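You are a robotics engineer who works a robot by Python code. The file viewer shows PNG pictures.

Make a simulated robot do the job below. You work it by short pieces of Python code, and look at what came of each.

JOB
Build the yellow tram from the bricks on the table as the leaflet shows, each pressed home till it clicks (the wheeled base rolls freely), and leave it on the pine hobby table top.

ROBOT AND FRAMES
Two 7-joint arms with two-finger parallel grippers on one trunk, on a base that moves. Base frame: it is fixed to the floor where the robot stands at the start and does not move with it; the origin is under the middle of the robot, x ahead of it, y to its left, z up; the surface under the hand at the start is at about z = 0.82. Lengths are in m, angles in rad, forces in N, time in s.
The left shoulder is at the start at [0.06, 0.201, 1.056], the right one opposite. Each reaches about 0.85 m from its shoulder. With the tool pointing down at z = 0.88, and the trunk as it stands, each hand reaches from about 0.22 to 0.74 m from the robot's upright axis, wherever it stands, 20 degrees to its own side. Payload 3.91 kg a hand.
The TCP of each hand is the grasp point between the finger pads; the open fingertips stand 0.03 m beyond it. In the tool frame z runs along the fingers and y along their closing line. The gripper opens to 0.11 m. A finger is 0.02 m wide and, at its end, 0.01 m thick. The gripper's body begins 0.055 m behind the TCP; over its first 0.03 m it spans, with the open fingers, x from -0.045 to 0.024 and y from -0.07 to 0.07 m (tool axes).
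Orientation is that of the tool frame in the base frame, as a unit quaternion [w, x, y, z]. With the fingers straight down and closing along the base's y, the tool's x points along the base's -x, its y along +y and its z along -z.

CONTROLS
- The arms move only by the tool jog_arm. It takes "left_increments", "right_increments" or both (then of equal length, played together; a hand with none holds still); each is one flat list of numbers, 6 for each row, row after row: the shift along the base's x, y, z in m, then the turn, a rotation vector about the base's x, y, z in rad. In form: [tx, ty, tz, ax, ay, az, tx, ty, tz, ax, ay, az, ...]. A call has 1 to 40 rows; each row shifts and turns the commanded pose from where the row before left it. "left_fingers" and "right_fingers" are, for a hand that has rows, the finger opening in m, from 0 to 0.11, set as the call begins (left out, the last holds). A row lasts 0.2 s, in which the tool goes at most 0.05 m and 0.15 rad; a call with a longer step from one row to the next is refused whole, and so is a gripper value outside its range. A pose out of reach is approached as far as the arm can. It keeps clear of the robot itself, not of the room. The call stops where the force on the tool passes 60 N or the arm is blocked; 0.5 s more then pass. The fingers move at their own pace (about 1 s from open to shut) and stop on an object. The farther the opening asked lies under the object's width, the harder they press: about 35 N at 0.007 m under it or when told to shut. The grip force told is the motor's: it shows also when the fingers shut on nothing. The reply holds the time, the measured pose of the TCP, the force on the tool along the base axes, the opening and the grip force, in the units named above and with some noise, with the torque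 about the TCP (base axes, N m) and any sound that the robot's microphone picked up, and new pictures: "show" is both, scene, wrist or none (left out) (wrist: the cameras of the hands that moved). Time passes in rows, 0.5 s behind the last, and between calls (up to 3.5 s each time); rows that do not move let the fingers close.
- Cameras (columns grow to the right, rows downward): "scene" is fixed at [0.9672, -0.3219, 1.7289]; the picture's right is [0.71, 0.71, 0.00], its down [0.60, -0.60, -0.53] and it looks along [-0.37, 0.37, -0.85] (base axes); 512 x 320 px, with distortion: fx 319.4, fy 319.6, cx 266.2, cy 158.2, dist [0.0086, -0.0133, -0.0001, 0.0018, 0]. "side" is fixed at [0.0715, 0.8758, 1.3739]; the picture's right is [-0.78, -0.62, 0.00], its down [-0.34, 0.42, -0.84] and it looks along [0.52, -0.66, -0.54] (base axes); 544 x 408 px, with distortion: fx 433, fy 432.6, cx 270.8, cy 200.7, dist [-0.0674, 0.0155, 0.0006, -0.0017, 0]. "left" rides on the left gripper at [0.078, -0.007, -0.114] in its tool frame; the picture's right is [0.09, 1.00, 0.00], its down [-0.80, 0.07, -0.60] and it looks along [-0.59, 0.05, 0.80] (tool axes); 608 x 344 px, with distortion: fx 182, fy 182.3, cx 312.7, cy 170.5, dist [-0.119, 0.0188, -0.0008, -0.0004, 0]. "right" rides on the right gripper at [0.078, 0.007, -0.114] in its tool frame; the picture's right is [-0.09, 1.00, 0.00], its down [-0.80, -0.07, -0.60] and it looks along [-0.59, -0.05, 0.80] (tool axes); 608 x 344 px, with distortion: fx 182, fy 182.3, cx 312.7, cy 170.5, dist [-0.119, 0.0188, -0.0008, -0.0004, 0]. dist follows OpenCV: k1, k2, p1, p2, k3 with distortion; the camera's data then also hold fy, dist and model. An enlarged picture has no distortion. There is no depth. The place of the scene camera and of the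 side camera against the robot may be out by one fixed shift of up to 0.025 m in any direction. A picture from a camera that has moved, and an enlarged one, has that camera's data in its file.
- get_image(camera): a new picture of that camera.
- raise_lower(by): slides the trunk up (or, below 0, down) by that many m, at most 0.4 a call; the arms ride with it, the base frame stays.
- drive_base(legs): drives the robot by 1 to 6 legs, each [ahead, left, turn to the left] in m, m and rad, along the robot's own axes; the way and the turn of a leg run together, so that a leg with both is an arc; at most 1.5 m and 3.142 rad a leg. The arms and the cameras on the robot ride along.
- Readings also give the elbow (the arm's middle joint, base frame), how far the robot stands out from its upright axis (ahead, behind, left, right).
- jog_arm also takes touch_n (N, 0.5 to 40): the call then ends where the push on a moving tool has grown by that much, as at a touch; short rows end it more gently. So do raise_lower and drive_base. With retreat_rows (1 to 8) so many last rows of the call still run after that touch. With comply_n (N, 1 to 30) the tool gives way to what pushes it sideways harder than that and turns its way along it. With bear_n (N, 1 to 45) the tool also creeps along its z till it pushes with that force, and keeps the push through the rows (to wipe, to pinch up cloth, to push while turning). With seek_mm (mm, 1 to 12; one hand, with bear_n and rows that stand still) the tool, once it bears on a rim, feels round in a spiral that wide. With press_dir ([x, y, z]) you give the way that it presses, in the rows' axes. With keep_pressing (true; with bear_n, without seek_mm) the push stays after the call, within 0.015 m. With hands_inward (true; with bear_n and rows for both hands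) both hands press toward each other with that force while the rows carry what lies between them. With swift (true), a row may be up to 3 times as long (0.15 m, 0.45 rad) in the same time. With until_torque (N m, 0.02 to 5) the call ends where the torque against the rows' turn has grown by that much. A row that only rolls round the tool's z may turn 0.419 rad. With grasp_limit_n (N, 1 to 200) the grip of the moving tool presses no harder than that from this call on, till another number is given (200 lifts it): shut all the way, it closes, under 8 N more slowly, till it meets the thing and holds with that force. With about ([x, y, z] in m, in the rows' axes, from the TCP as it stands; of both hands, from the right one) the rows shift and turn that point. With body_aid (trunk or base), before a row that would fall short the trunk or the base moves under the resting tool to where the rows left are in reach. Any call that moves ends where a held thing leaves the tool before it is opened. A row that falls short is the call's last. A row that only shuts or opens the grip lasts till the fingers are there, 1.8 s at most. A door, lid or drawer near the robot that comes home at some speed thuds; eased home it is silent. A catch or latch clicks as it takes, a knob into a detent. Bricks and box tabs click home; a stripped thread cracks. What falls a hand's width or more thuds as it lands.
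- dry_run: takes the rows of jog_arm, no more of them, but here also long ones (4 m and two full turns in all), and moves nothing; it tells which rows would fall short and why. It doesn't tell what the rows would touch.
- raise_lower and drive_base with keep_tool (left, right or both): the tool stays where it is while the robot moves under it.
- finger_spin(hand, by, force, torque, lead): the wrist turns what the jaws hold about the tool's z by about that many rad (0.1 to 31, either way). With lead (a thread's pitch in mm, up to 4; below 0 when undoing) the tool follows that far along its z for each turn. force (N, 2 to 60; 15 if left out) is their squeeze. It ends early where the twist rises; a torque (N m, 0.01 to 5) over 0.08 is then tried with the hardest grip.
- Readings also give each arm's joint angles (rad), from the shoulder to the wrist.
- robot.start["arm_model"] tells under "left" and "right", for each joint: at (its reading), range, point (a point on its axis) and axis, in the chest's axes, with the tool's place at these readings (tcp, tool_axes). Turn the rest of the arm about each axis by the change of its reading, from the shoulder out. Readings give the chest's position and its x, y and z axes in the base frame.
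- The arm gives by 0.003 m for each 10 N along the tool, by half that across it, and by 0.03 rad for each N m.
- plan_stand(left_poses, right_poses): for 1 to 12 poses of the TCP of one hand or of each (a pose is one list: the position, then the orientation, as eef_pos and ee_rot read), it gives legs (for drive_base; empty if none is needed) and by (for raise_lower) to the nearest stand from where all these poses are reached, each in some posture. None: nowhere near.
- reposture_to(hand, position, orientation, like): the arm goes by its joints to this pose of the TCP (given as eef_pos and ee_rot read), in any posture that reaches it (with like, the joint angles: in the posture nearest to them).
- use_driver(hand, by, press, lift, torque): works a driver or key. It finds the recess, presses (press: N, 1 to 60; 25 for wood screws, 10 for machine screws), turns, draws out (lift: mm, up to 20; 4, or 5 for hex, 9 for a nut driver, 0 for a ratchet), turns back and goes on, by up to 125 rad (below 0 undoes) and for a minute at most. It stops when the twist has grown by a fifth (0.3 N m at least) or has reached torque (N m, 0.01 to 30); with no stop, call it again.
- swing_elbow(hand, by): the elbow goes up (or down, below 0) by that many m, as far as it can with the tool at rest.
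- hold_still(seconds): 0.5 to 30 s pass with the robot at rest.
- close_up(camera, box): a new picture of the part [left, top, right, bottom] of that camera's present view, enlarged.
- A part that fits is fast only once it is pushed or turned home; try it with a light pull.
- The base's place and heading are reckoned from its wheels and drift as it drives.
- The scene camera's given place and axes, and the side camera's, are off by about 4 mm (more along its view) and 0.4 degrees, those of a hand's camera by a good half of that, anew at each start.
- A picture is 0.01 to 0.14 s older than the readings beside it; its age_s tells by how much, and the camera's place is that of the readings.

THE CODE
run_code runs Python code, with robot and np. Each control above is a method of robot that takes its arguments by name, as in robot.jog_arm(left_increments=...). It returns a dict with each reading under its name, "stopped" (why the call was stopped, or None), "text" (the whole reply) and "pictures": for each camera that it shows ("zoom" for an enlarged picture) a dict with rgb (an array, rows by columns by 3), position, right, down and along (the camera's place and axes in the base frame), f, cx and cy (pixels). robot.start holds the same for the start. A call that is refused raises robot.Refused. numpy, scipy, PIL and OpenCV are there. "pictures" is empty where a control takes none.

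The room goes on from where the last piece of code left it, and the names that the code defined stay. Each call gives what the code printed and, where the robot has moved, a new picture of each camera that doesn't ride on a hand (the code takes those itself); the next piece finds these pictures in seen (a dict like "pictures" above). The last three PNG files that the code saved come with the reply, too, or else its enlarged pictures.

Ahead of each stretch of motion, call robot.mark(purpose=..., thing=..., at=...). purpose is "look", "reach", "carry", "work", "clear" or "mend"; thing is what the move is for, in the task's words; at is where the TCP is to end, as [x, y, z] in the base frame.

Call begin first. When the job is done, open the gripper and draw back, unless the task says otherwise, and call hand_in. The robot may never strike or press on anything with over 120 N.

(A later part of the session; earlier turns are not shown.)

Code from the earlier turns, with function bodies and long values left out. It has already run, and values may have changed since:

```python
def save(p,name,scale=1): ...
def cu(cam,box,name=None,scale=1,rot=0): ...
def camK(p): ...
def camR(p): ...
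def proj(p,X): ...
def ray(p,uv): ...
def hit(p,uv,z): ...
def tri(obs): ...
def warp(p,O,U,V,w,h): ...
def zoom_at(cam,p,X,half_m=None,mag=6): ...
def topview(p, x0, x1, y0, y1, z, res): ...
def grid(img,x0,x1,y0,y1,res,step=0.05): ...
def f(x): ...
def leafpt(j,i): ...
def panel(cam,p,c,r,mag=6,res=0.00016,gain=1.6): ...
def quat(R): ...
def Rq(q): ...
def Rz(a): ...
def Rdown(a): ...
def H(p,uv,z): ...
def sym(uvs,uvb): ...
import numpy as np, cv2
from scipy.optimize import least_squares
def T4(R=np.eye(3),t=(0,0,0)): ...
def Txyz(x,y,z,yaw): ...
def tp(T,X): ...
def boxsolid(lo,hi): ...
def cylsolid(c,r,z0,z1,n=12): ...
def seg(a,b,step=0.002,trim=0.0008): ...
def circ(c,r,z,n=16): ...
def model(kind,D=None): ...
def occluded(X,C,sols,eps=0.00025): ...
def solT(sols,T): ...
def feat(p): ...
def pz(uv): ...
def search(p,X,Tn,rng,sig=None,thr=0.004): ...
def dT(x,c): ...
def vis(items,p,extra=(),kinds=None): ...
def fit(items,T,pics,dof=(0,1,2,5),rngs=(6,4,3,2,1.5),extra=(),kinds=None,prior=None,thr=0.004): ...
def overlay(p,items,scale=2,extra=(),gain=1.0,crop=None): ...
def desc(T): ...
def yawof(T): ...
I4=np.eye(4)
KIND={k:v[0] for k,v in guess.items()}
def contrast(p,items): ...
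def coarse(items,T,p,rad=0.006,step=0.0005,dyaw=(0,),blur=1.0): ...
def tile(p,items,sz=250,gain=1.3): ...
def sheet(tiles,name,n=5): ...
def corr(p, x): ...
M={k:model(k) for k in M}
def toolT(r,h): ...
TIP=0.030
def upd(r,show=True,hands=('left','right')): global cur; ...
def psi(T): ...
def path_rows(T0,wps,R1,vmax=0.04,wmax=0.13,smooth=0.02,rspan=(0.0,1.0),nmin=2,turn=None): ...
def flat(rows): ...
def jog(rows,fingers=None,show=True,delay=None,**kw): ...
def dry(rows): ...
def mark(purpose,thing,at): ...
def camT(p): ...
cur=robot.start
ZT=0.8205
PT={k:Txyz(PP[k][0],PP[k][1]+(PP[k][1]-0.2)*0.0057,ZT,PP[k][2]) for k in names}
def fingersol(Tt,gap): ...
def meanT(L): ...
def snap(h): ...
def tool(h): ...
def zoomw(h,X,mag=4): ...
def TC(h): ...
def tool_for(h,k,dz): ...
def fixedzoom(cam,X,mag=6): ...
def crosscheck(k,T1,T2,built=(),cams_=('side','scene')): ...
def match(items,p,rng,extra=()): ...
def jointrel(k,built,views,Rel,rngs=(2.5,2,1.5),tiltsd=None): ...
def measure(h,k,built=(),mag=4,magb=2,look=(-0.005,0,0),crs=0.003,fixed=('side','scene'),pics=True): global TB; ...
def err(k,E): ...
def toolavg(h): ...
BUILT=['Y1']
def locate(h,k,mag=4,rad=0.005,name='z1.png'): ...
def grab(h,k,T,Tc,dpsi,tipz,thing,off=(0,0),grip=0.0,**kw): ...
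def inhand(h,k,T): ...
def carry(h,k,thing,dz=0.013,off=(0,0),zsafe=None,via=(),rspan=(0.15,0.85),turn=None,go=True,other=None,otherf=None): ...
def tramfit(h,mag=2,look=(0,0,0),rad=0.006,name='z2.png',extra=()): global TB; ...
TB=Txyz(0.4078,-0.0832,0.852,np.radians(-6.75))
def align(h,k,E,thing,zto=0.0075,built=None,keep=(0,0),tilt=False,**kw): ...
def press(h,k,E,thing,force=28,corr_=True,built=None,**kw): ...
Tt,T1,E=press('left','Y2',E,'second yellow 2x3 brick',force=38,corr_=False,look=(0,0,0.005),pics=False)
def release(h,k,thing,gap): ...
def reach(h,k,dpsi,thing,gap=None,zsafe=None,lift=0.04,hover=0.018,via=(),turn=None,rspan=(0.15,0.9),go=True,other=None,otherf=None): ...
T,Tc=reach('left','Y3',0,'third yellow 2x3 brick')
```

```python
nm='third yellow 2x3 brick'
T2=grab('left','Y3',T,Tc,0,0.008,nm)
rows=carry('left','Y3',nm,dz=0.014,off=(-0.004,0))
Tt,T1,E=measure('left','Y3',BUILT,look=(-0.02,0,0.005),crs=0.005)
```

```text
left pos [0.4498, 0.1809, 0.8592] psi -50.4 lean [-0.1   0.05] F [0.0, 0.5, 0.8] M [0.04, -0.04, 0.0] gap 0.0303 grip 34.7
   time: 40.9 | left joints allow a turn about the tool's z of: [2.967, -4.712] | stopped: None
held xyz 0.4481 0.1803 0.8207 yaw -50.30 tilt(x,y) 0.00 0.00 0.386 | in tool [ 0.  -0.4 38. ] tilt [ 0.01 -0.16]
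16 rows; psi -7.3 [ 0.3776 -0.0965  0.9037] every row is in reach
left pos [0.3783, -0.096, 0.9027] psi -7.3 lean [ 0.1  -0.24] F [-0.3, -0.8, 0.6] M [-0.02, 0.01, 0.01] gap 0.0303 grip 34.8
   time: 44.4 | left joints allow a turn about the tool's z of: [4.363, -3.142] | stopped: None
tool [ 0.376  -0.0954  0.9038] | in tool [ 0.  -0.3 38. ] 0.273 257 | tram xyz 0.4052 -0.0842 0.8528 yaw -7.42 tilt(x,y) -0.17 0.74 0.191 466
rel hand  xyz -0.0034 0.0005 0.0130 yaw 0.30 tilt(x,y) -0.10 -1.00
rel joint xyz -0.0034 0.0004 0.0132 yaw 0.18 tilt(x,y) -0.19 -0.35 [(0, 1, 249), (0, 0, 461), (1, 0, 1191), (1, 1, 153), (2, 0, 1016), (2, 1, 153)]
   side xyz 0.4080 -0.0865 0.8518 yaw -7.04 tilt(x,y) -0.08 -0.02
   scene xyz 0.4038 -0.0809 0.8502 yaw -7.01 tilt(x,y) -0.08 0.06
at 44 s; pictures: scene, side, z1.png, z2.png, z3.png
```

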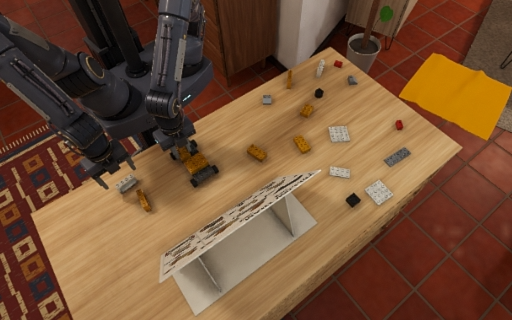

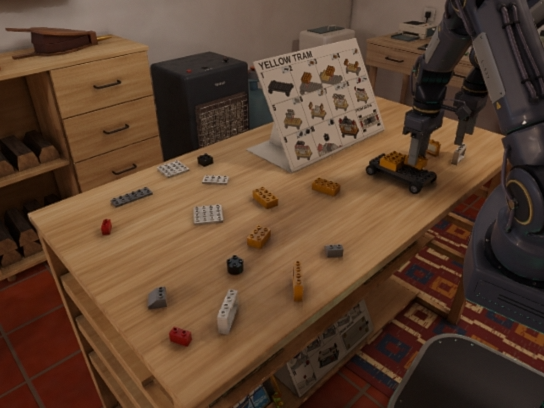

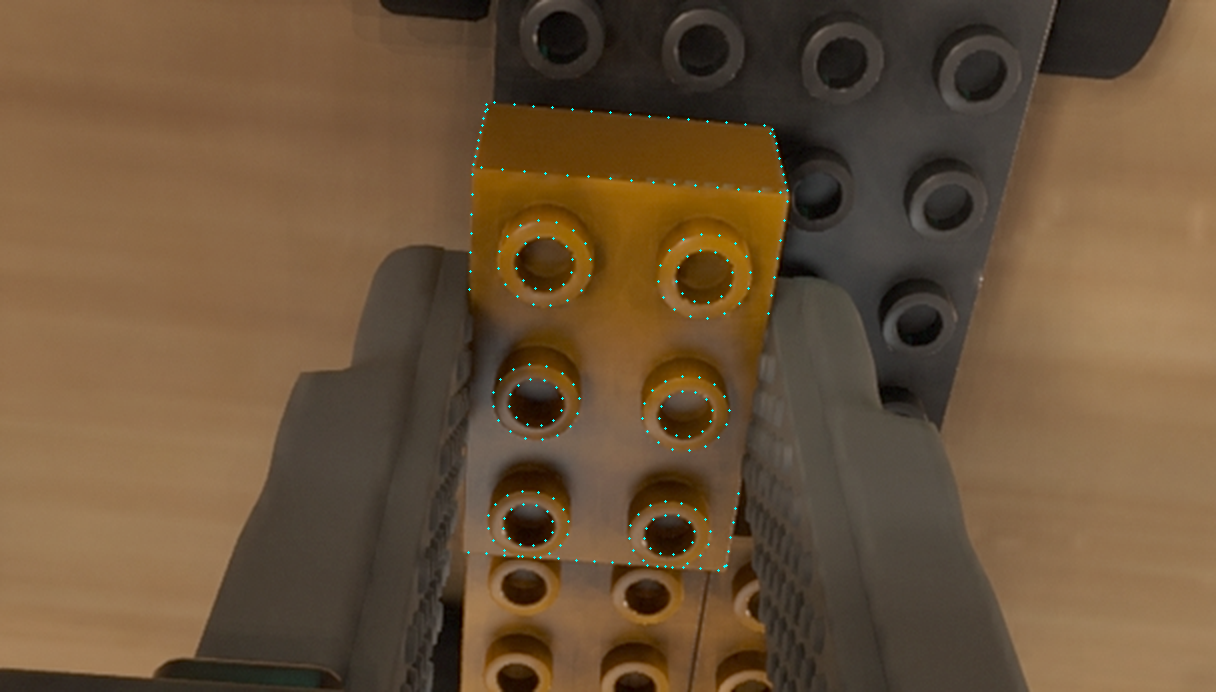

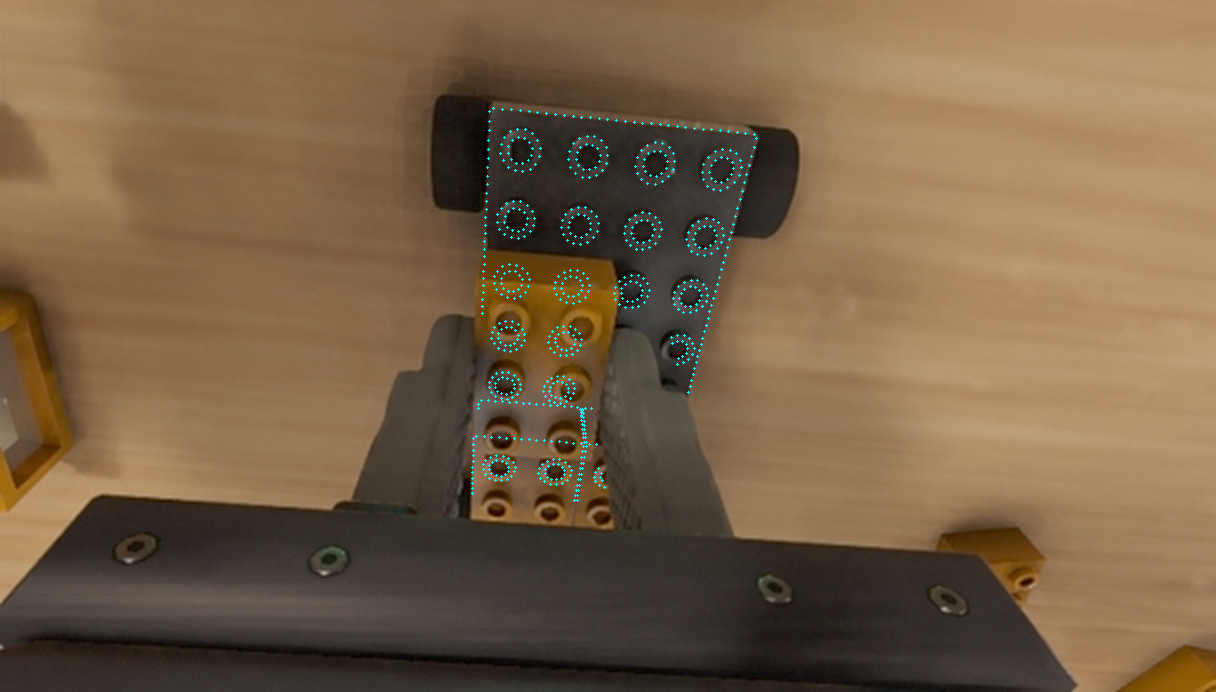

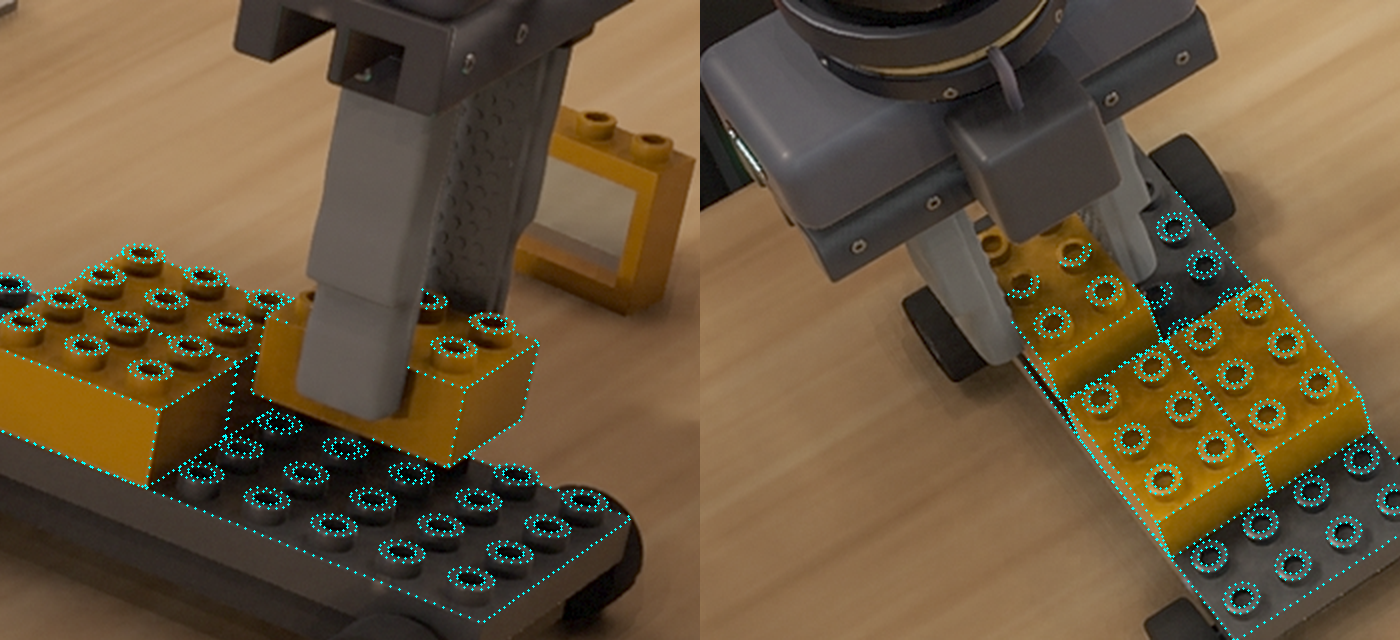

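```python
def seat(h,k,E,thing,force=38,keep=(0,0),tol=0.0006,look=(0,0,0),**kw):
    Tt,T1,E=align(h,k,E,thing,keep=keep,look=look,pics=False,**kw)
    if np.abs(E[:2,3]).max()>tol or abs(yawof(E))>np.radians(1.0):
        print('not yet in line'); return Tt,T1,E
    return press(h,k,E,thing,force=force,look=look,**kw)
Tt,T1,E=seat('left','Y3',E,nm,keep=(-0.0002,0),look=(-0.02,0,0.005))
```

```text
left pos [0.3806, -0.0964, 0.8976] psi -7.3 lean [ 0.1  -0.24] F [0.6, -0.4, 0.5] M [0.0, 0.03, 0.0] gap 0.0303 grip 35.3
   time: 45.3 | left joints allow a turn about the tool's z of: [4.363, -3.142] | stopped: None
tool [ 0.3795 -0.0968  0.8975] | in tool [ 0.2 -0.3 37.9] 0.297 254 | tram xyz 0.4054 -0.0849 0.8526 yaw -7.39 tilt(x,y) -0.12 0.57 0.194 477
rel hand  xyz -0.0004 0.0003 0.0070 yaw 0.26 tilt(x,y) -0.14 -0.82
rel joint xyz -0.0004 0.0001 0.0070 yaw 0.12 tilt(x,y) 0.06 -0.20 [(0, 1, 251), (0, 0, 472), (1, 0, 1114), (1, 1, 153), (2, 0, 968), (2, 1, 133)]
   side xyz 0.4081 -0.0869 0.8516 yaw -7.01 tilt(x,y) -0.10 -0.02
   scene xyz 0.4035 -0.0808 0.8498 yaw -6.95 tilt(x,y) -0.06 0.23
left pos [0.3826, -0.0974, 0.8908] psi -7.3 lean [ 0.1  -0.24] F [-0.8, -1.6, 0.8] M [0.02, 0.0, -0.04] gap 0.0303 grip 35.7
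   time: 48.5 | left joints allow a turn about the tool's z of: [4.363, -3.142] | heard: click | stopped in row 14 (left hand): the force on the tool changed by as much as was asked; the commanded pose now lies on the row's line, as far along as the tool got | stopped: stopped in row 14 (left hand): the force on the tool changed by as much as was asked; the commanded pose now lies on the row's line, as far along as the tool got
tool [ 0.3813 -0.0976  0.8898] | in tool [ 0.4 -0.3 37.9] 0.298 258 | tram xyz 0.4068 -0.0855 0.8515 yaw -7.41 tilt(x,y) -0.04 0.48 0.198 484
rel hand  xyz 0.0000 0.0003 0.0002 yaw 0.12 tilt(x,y) -0.08 -0.82
rel joint xyz 0.0001 0.0002 0.0001 yaw -0.01 tilt(x,y) -0.02 -0.39 [(0, 1, 250), (0, 0, 477), (1, 0, 1073), (1, 1, 149), (2, 0, 964), (2, 1, 124)]
   side xyz 0.4088 -0.0882 0.8518 yaw -7.07 tilt(x,y) -0.05 -0.06
   scene xyz 0.4041 -0.0821 0.8497 yaw -6.97 tilt(x,y) -0.04 0.16
at 49 s; pictures: scene, side, z1.png, z2.png, z3.png
```

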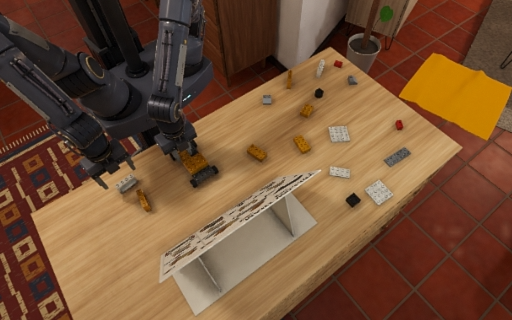

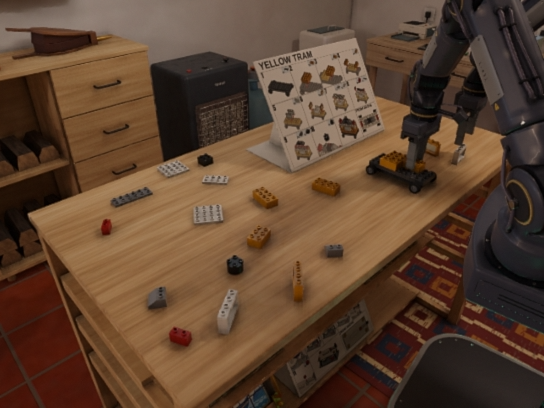

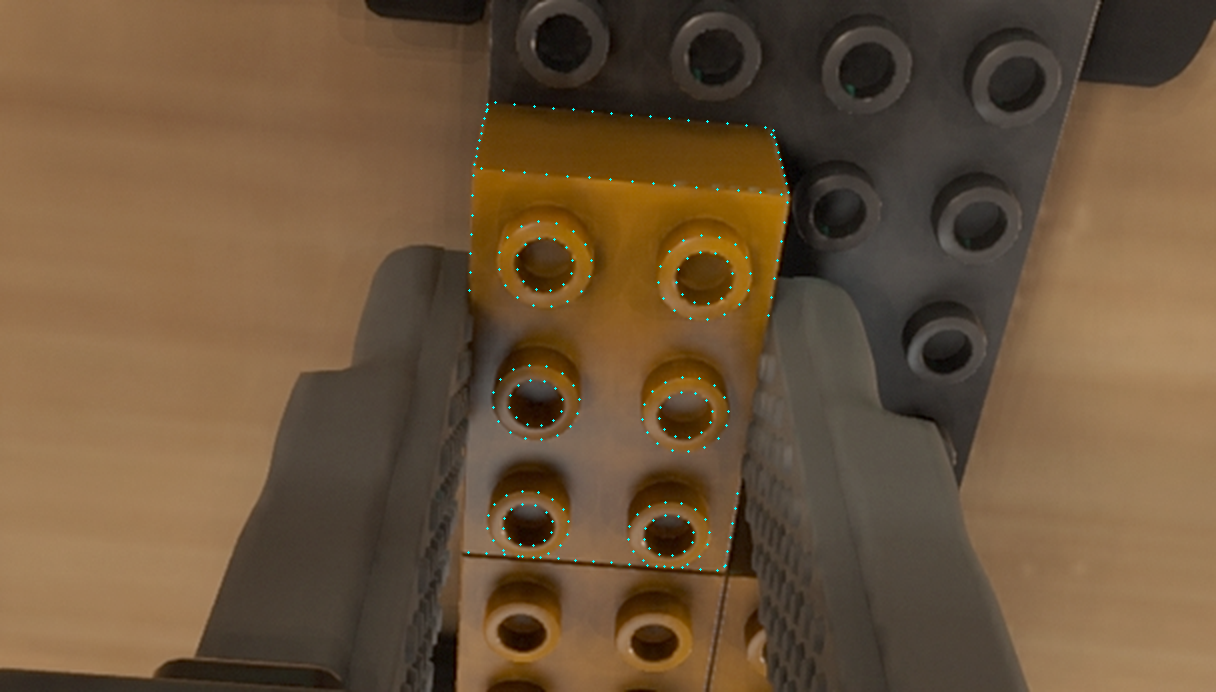

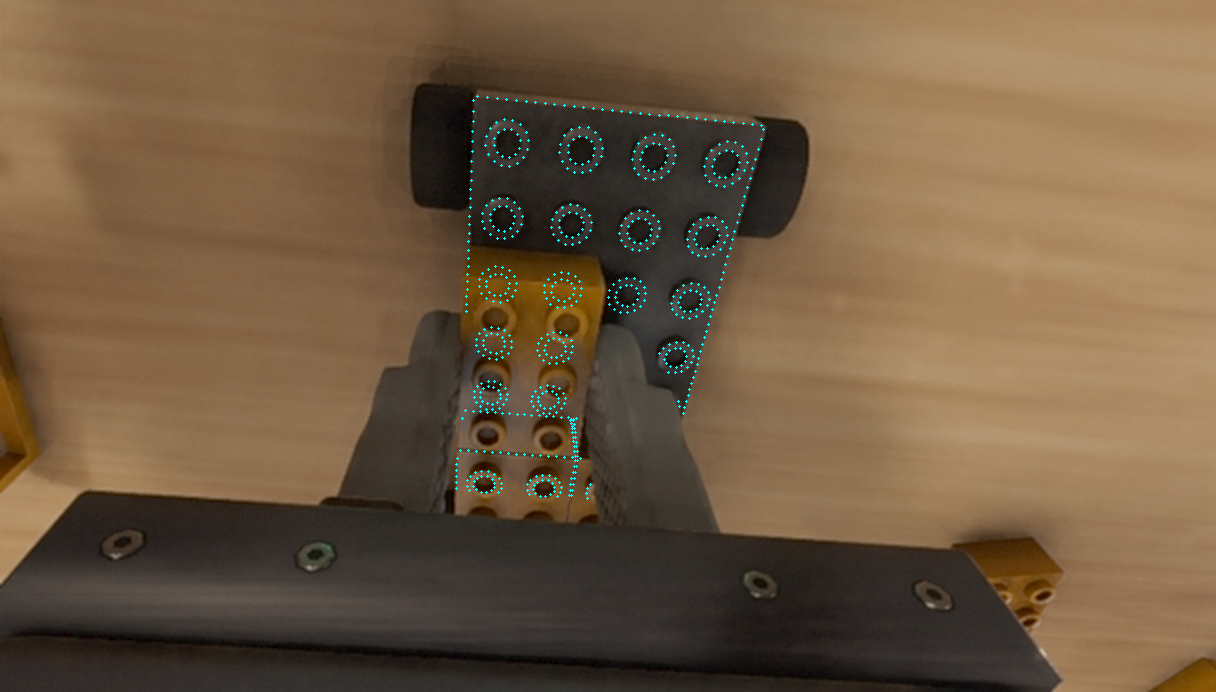

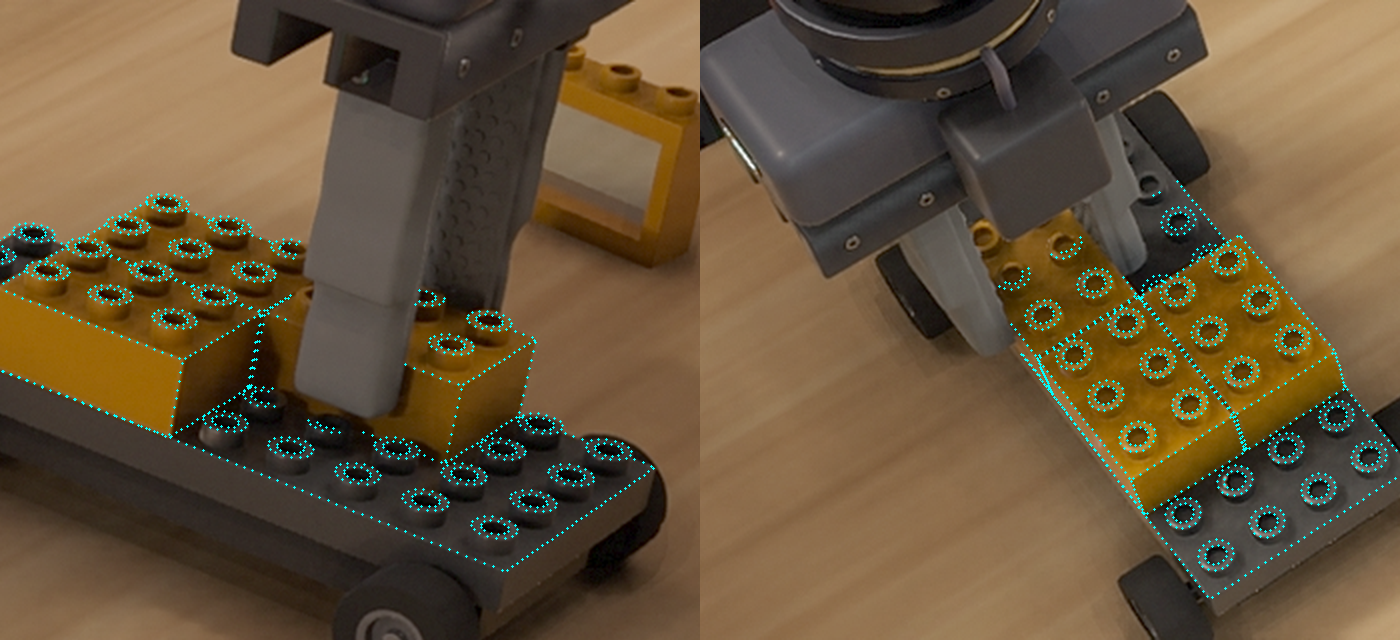

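```python
release('left','Y3',nm,0.05)
nm='fourth yellow 2x3 brick'
T,Tc=reach('left','Y4',0,nm,lift=0.045,hover=0.014)
```

```text
20 rows [0.5241 0.3486 0.8877] every row is in reach
left pos [0.5221, 0.3469, 0.8861] psi -76.5 lean [ 0.5 -0.1] F [0.0, 0.1, -0.6] M [0.0, 0.01, -0.02] gap 0.05 grip 0.0
   time: 54.1 | left joints allow a turn about the tool's z of: [1.92, -5.236] | stopped: None
Y4 xyz 0.5262 0.3478 0.8206 yaw -77.16 tilt(x,y) 0.00 0.00 0.259 287 was [0.5241 0.3486]
at 54 s; pictures: scene, side, z1.png
```

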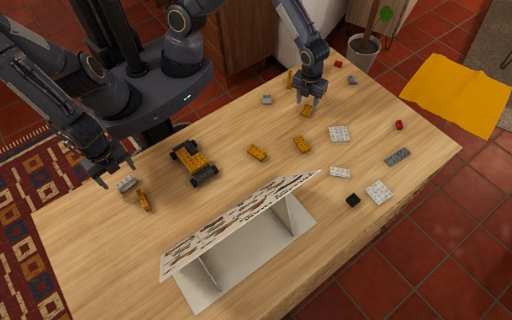

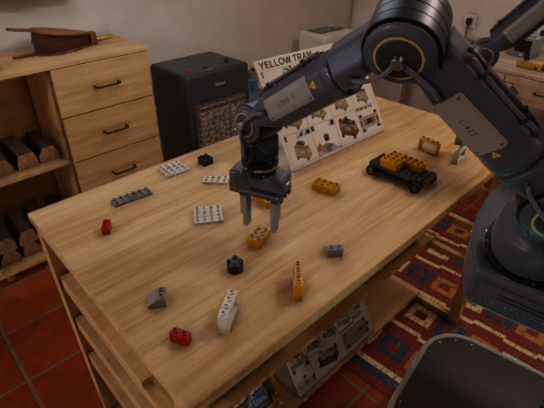

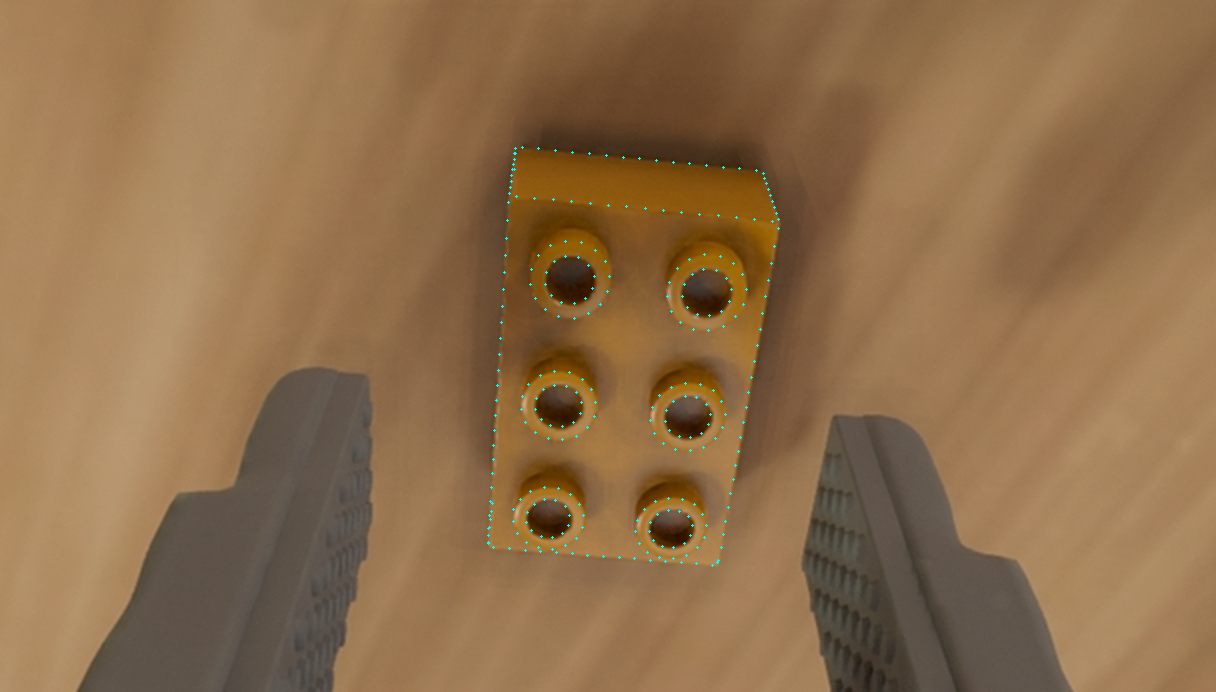

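```python
def lower(h,k,T,Tc,dpsi,tipz,thing,off=(0,0),**kw):
    tg=tp(T,[off[0],off[1],0]); tg[2]=T[2,3]+tipz+TIP
    ps=yawof(T)+dpsi; ps=psi(Tc)+(ps-psi(Tc)+np.pi)%(2*np.pi)-np.pi
    mark('reach',thing,tg); dz=Tc[2,3]-tg[2]
    rows=path_rows(Tc,[tg+[0,0,dz*0.5],tg],Rdown(ps),vmax=0.014,smooth=0.004,rspan=(0,0.6))
    jog({h:rows},**kw)
    return inhand(h,k,T)
T2=lower('left','Y4',T,Tc,0,0.0157,nm)
save(fixedzoom('side',T2[:3,3]+[0,0,0.02]),'z2.png',2)
```

```text
left pos [0.526, 0.3504, 0.8669] psi -77.6 lean [0.07 0.09] F [0.0, 0.6, 0.0] M [0.02, 0.01, 0.03] gap 0.05 grip 0.0
   time: 55.1 | left joints allow a turn about the tool's z of: [1.92, -5.236] | stopped: None
held xyz 0.5252 0.3485 0.8216 yaw -77.12 tilt(x,y) 0.00 0.00 0.311 | in tool [-0.6 -0.8 46.3] tilt [0.08 0.08]
at 55 s; pictures: scene, side, z1.png, z2.png
```

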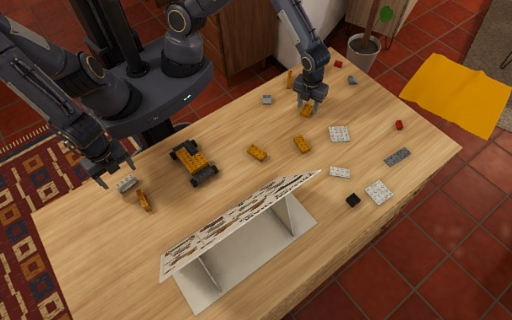

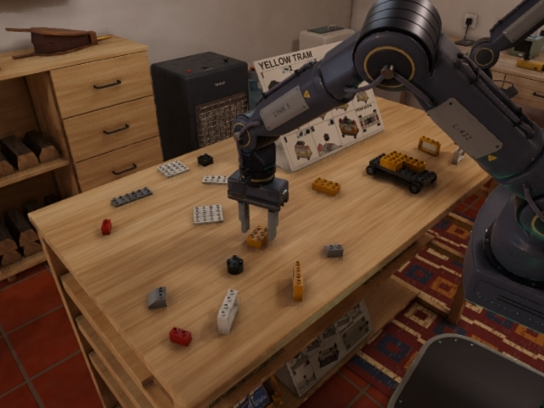

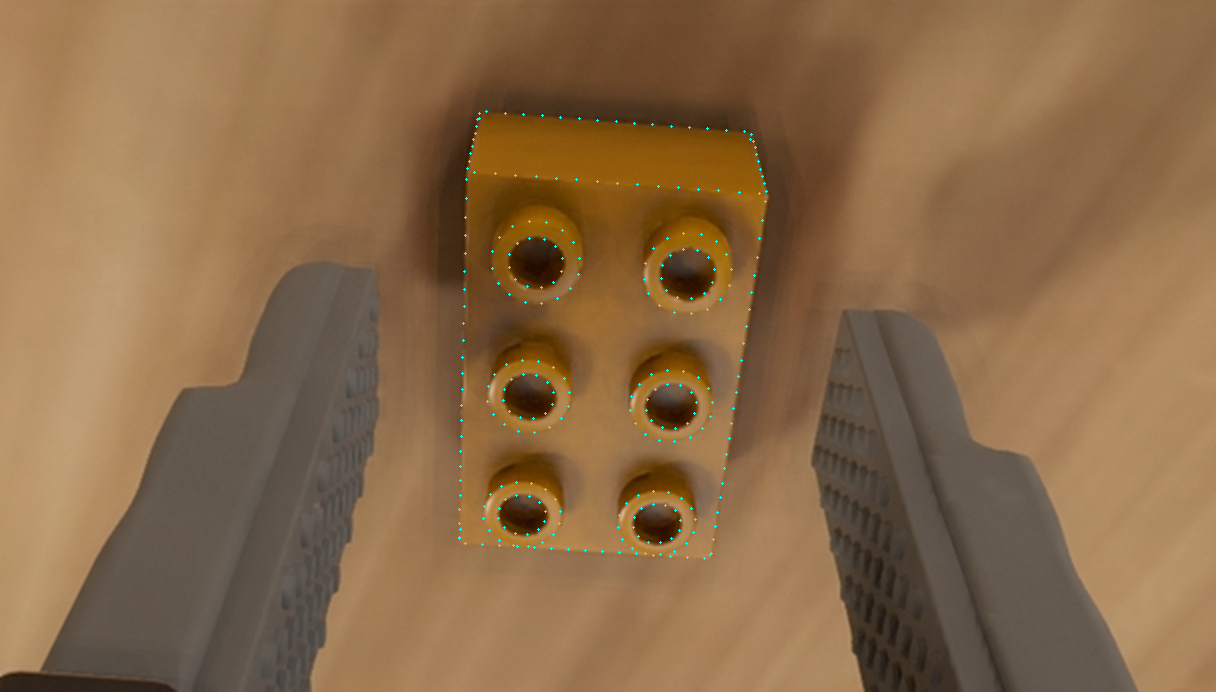

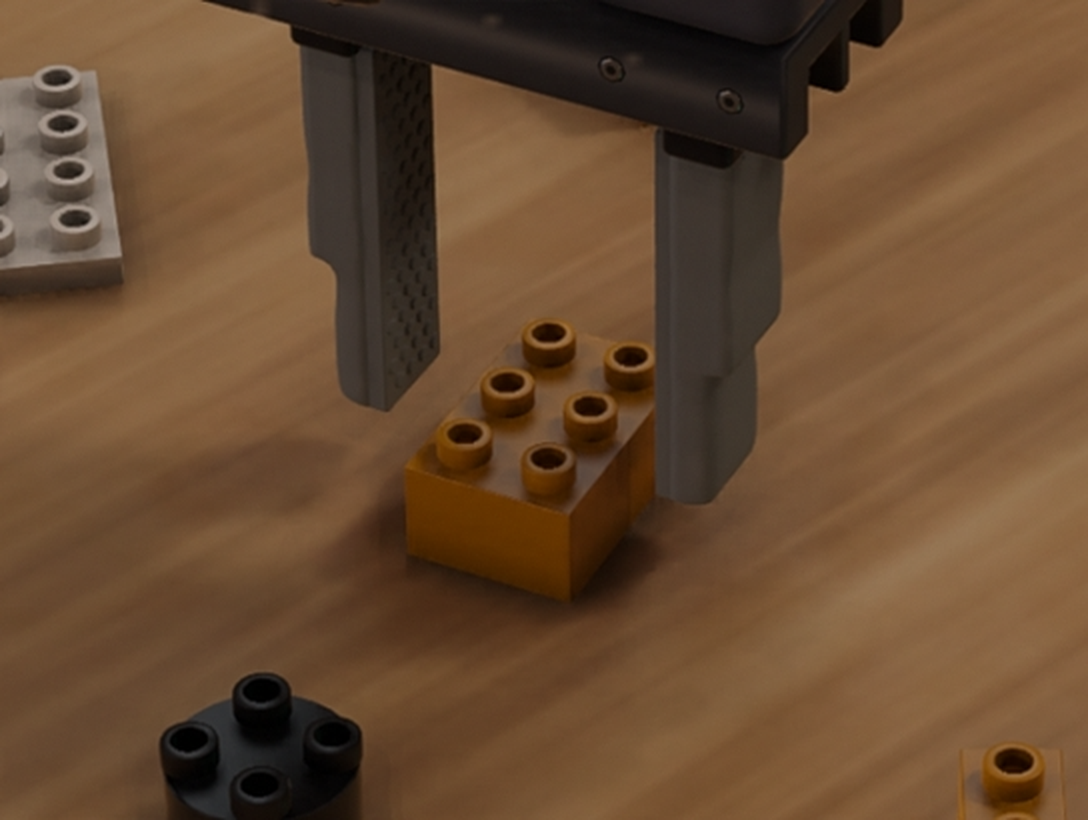

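```python
z=fixedzoom('side',T2[:3,3]+[0,0,0.02]); it=[(M['b23'],I4)]
A=coarse(it,T4(t=(0,0,-0.001))@T2,z,0.005); A,s=fit(it,A,[z],dof=(0,1,5),rngs=(2,2,1.5)); print(desc(A),s)
def f(x):
    return np.r_[proj(z,tp(A,[x[0]-0.01,x[1]+0.025,x[2]]))-pz((387,410)),proj(z,tp(A,[x[0]-0.01,x[1]-0.025,x[2]]))-pz((657,498)),(x[0]+0.0006)*3000]
s=least_squares(f,[0,0,0.016]); print(s.x*1e3,s.fun)
overlay(z,[(M['b23'],A)]).save('z1.png')
```

```text
xyz 0.5258 0.3458 0.8206 yaw -76.62 tilt(x,y) 0.00 0.00 {'n': 249, 'med': 0.194, 'sd': array([0.03 , 0.033, 0.169])}
[-0.67371184 -0.01922283 17.7216615 ] [ 2.3948064   2.8682131  -2.25067338 -2.92087408 -0.22113551]
at 55 s; pictures: z1.png
```

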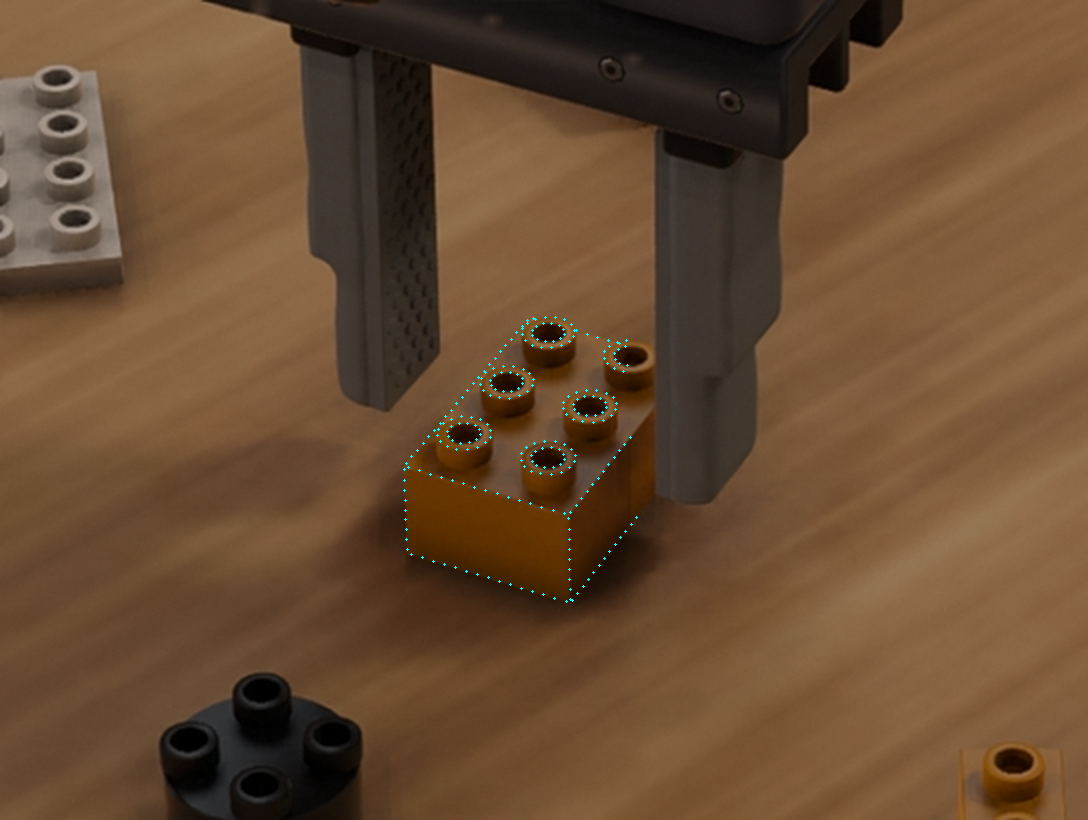

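```python
mark('reach',nm,toolT(cur,'left')[:3,3]-[0,0,0.0015])
jog({'left':[[0,0,-0.0015,0,0,0],[0]*6,[0]*6,[0]*6]},{'left':0.0},grasp_limit_n=18)
T2=inhand('left','Y4',T2)
```

```text
left pos [0.5265, 0.3507, 0.8651] psi -77.7 lean [-0.16 -0.02] F [0.0, -0.3, 0.5] M [-0.07, 0.04, 0.01] gap 0.0316 grip 3.2
   time: 56.4 | left joints allow a turn about the tool's z of: [1.92, -5.236] | stopped: None
held xyz 0.5250 0.3487 0.8203 yaw -77.30 tilt(x,y) 0.00 0.00 0.294 | in tool [-0.2 -0.6 45. ] tilt [-0.04 -0.21]
at 56 s; pictures: scene, side, z1.png
```

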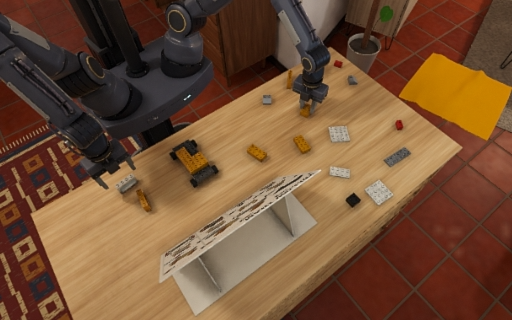

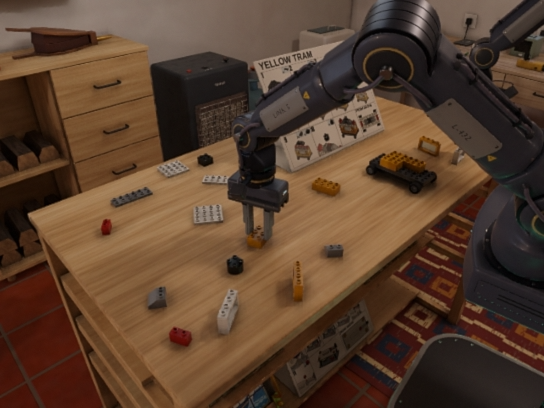

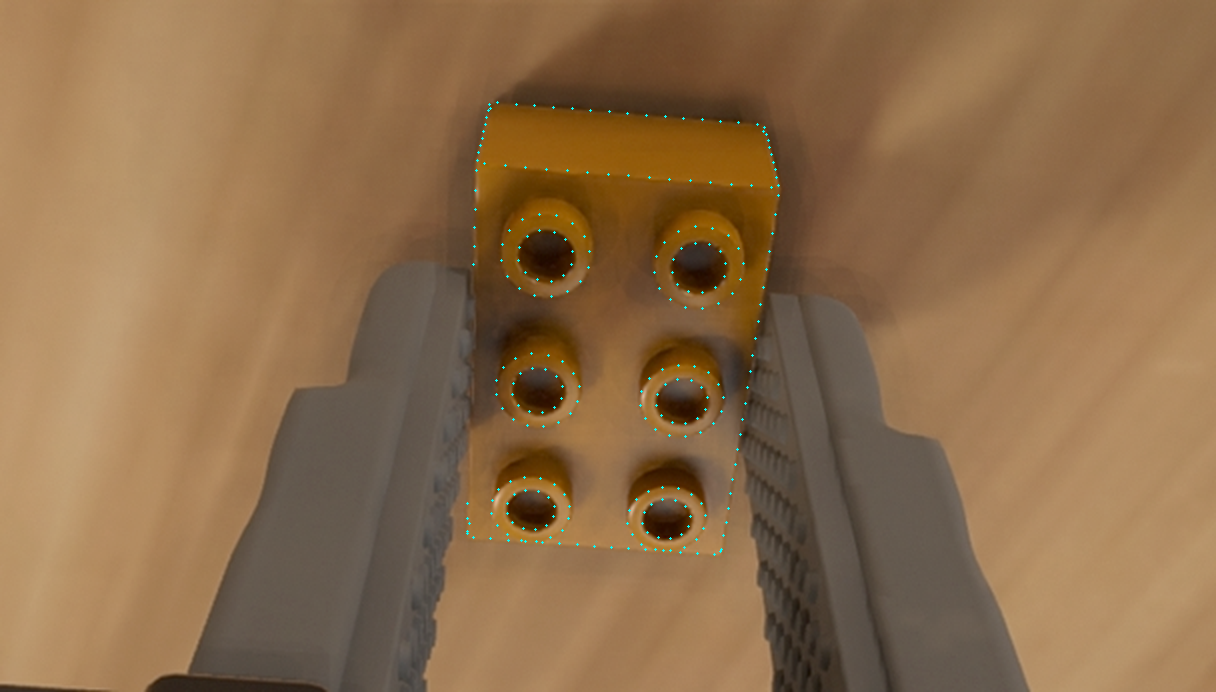

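```python
r=upd(robot.hold_still(seconds=0.5),hands=('left',))
if cur['left_grip_force']>10 and cur['left_finger_gap']>0.028:
    rows=carry('left','Y4',nm,dz=0.017,off=(-0.0035,0.0035))
    Tt,T1,E=measure('left','Y4',BUILT,look=(-0.02,0,0.005),crs=0.005)
```

```text
left pos [0.5268, 0.3512, 0.8652] psi -77.7 lean [-0.14 -0.18] F [0.6, -0.4, -0.4] M [0.02, 0.0, 0.0] gap 0.0309 grip 15.7
   time: 56.9 | stopped: None
22 rows; psi -7.7 [ 0.3819 -0.062   0.9136] every row is in reach
left pos [0.3821, -0.0613, 0.9162] psi -7.6 lean [-0.35 -0.09] F [0.5, -0.1, 0.1] M [0.02, 0.02, 0.01] gap 0.0309 grip 15.4
   time: 61.6 | left joints allow a turn about the tool's z of: [4.363, -3.142] | stopped: None
tool [ 0.382  -0.0626  0.9153] | in tool [-0.2 -0.9 44.8] 0.262 267 | tram xyz 0.4063 -0.0845 0.8517 yaw -7.33 tilt(x,y) -0.15 -0.56 0.207 616
rel hand  xyz -0.0029 0.0018 0.0187 yaw -0.15 tilt(x,y) 0.16 1.11
rel joint xyz -0.0029 0.0017 0.0187 yaw 0.01 tilt(x,y) 0.34 0.60 [(0, 1, 262), (0, 0, 606), (1, 0, 1019), (1, 1, 162), (2, 0, 1066), (2, 1, 168)]
   side xyz 0.4080 -0.0876 0.8515 yaw -7.15 tilt(x,y) -0.07 -0.13
   scene xyz 0.4028 -0.0812 0.8493 yaw -7.06 tilt(x,y) 0.03 0.08
at 62 s; pictures: scene, side, z1.png, z2.png, z3.png
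```

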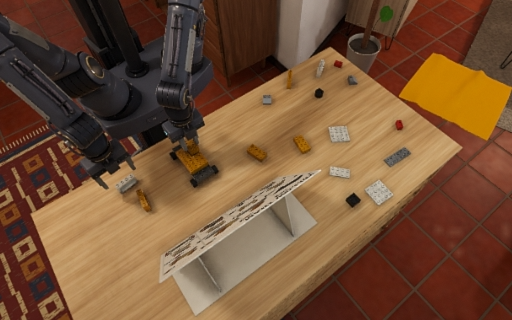

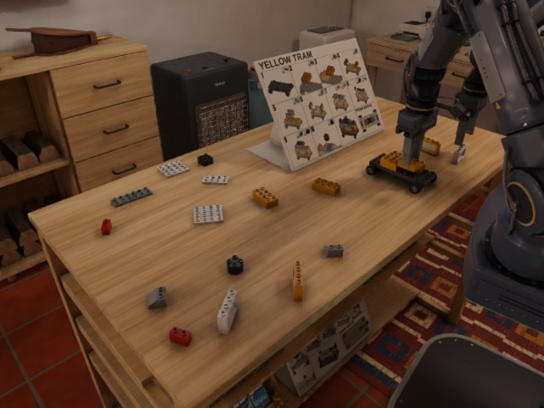

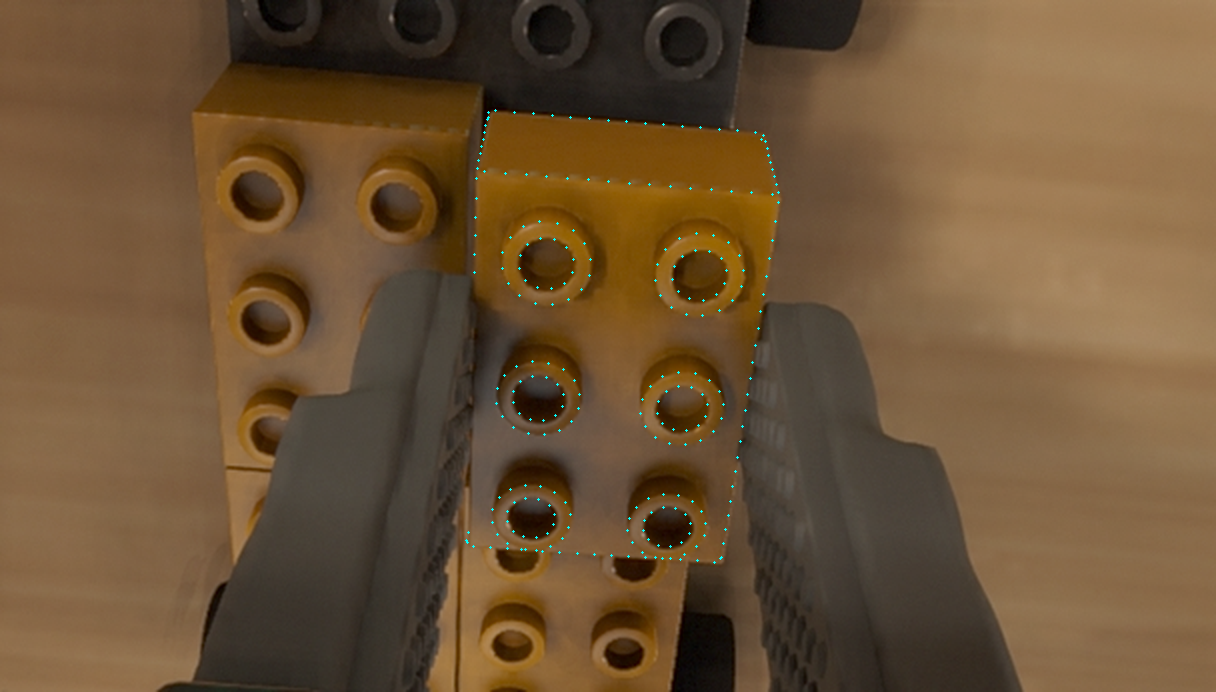

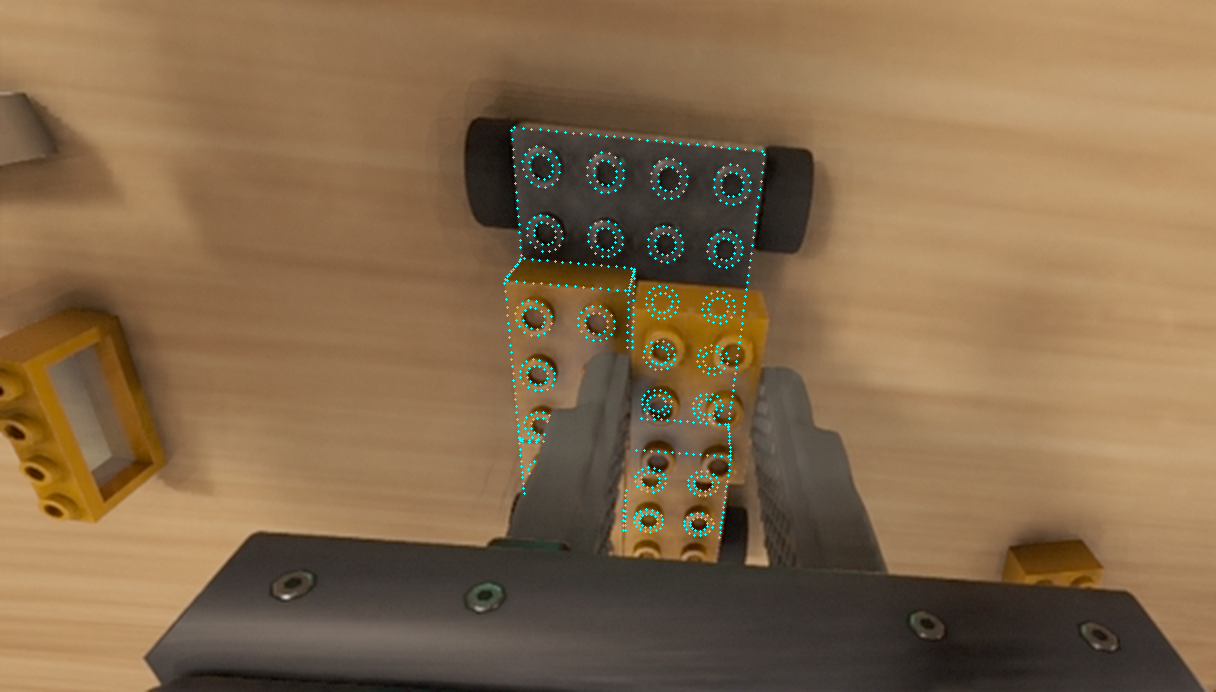

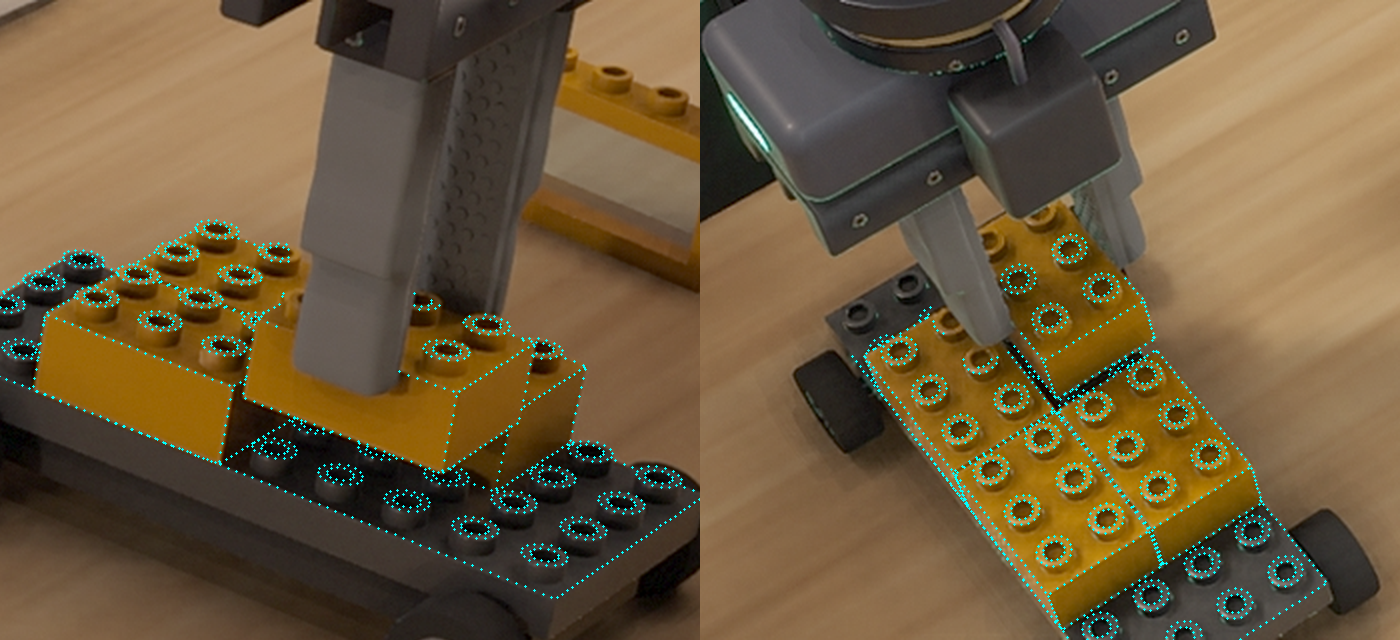

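```python
d,dy=err('Y4',E); d+=TB[:3,:3]@np.array([-0.0002,0.0001,0]); dz=0.0100-E[2,3]
mark('carry',nm,toolT(cur,'left')[:3,3]+[d[0],d[1],dz])
rows=[[d[0]*.35,d[1]*.2,dz*.33,0,0,0],[d[0]*.4,d[1]*.45,dz*.22,0,0,0],[d[0]*.25,d[1]*.35,dz*.22,0,0,0],[0,0,dz*.23,0,0,0]]
jog({'left':rows},touch_n=3)
Tt,T1,E=measure('left','Y4',BUILT,look=(-0.02,0,0.005))
```

```text
left pos [0.3845, -0.0652, 0.9065] psi -7.6 lean [-0.35 -0.09] F [0.3, 0.8, 0.8] M [0.0, 0.0, -0.03] gap 0.0309 grip 15.5
   time: 62.9 | left joints allow a turn about the tool's z of: [4.363, -3.142] | stopped: None
tool [ 0.3825 -0.0633  0.9071] | in tool [-0.2 -0.8 44.8] 0.27 269 | tram xyz 0.4047 -0.0835 0.8533 yaw -7.29 tilt(x,y) -0.19 -0.32 0.216 610
rel hand  xyz -0.0007 0.0003 0.0089 yaw -0.02 tilt(x,y) 0.29 0.74
rel joint xyz -0.0007 0.0003 0.0087 yaw 0.04 tilt(x,y) 0.32 0.81 [(0, 1, 261), (0, 0, 604), (1, 0, 951), (1, 1, 166), (2, 0, 1031), (2, 1, 146)]
   side xyz 0.4078 -0.0873 0.8518 yaw -7.15 tilt(x,y) -0.03 -0.13
   scene xyz 0.4029 -0.0812 0.8495 yaw -7.05 tilt(x,y) 0.02 0.08
at 63 s; pictures: scene, side, z1.png, z2.png, z3.png
```

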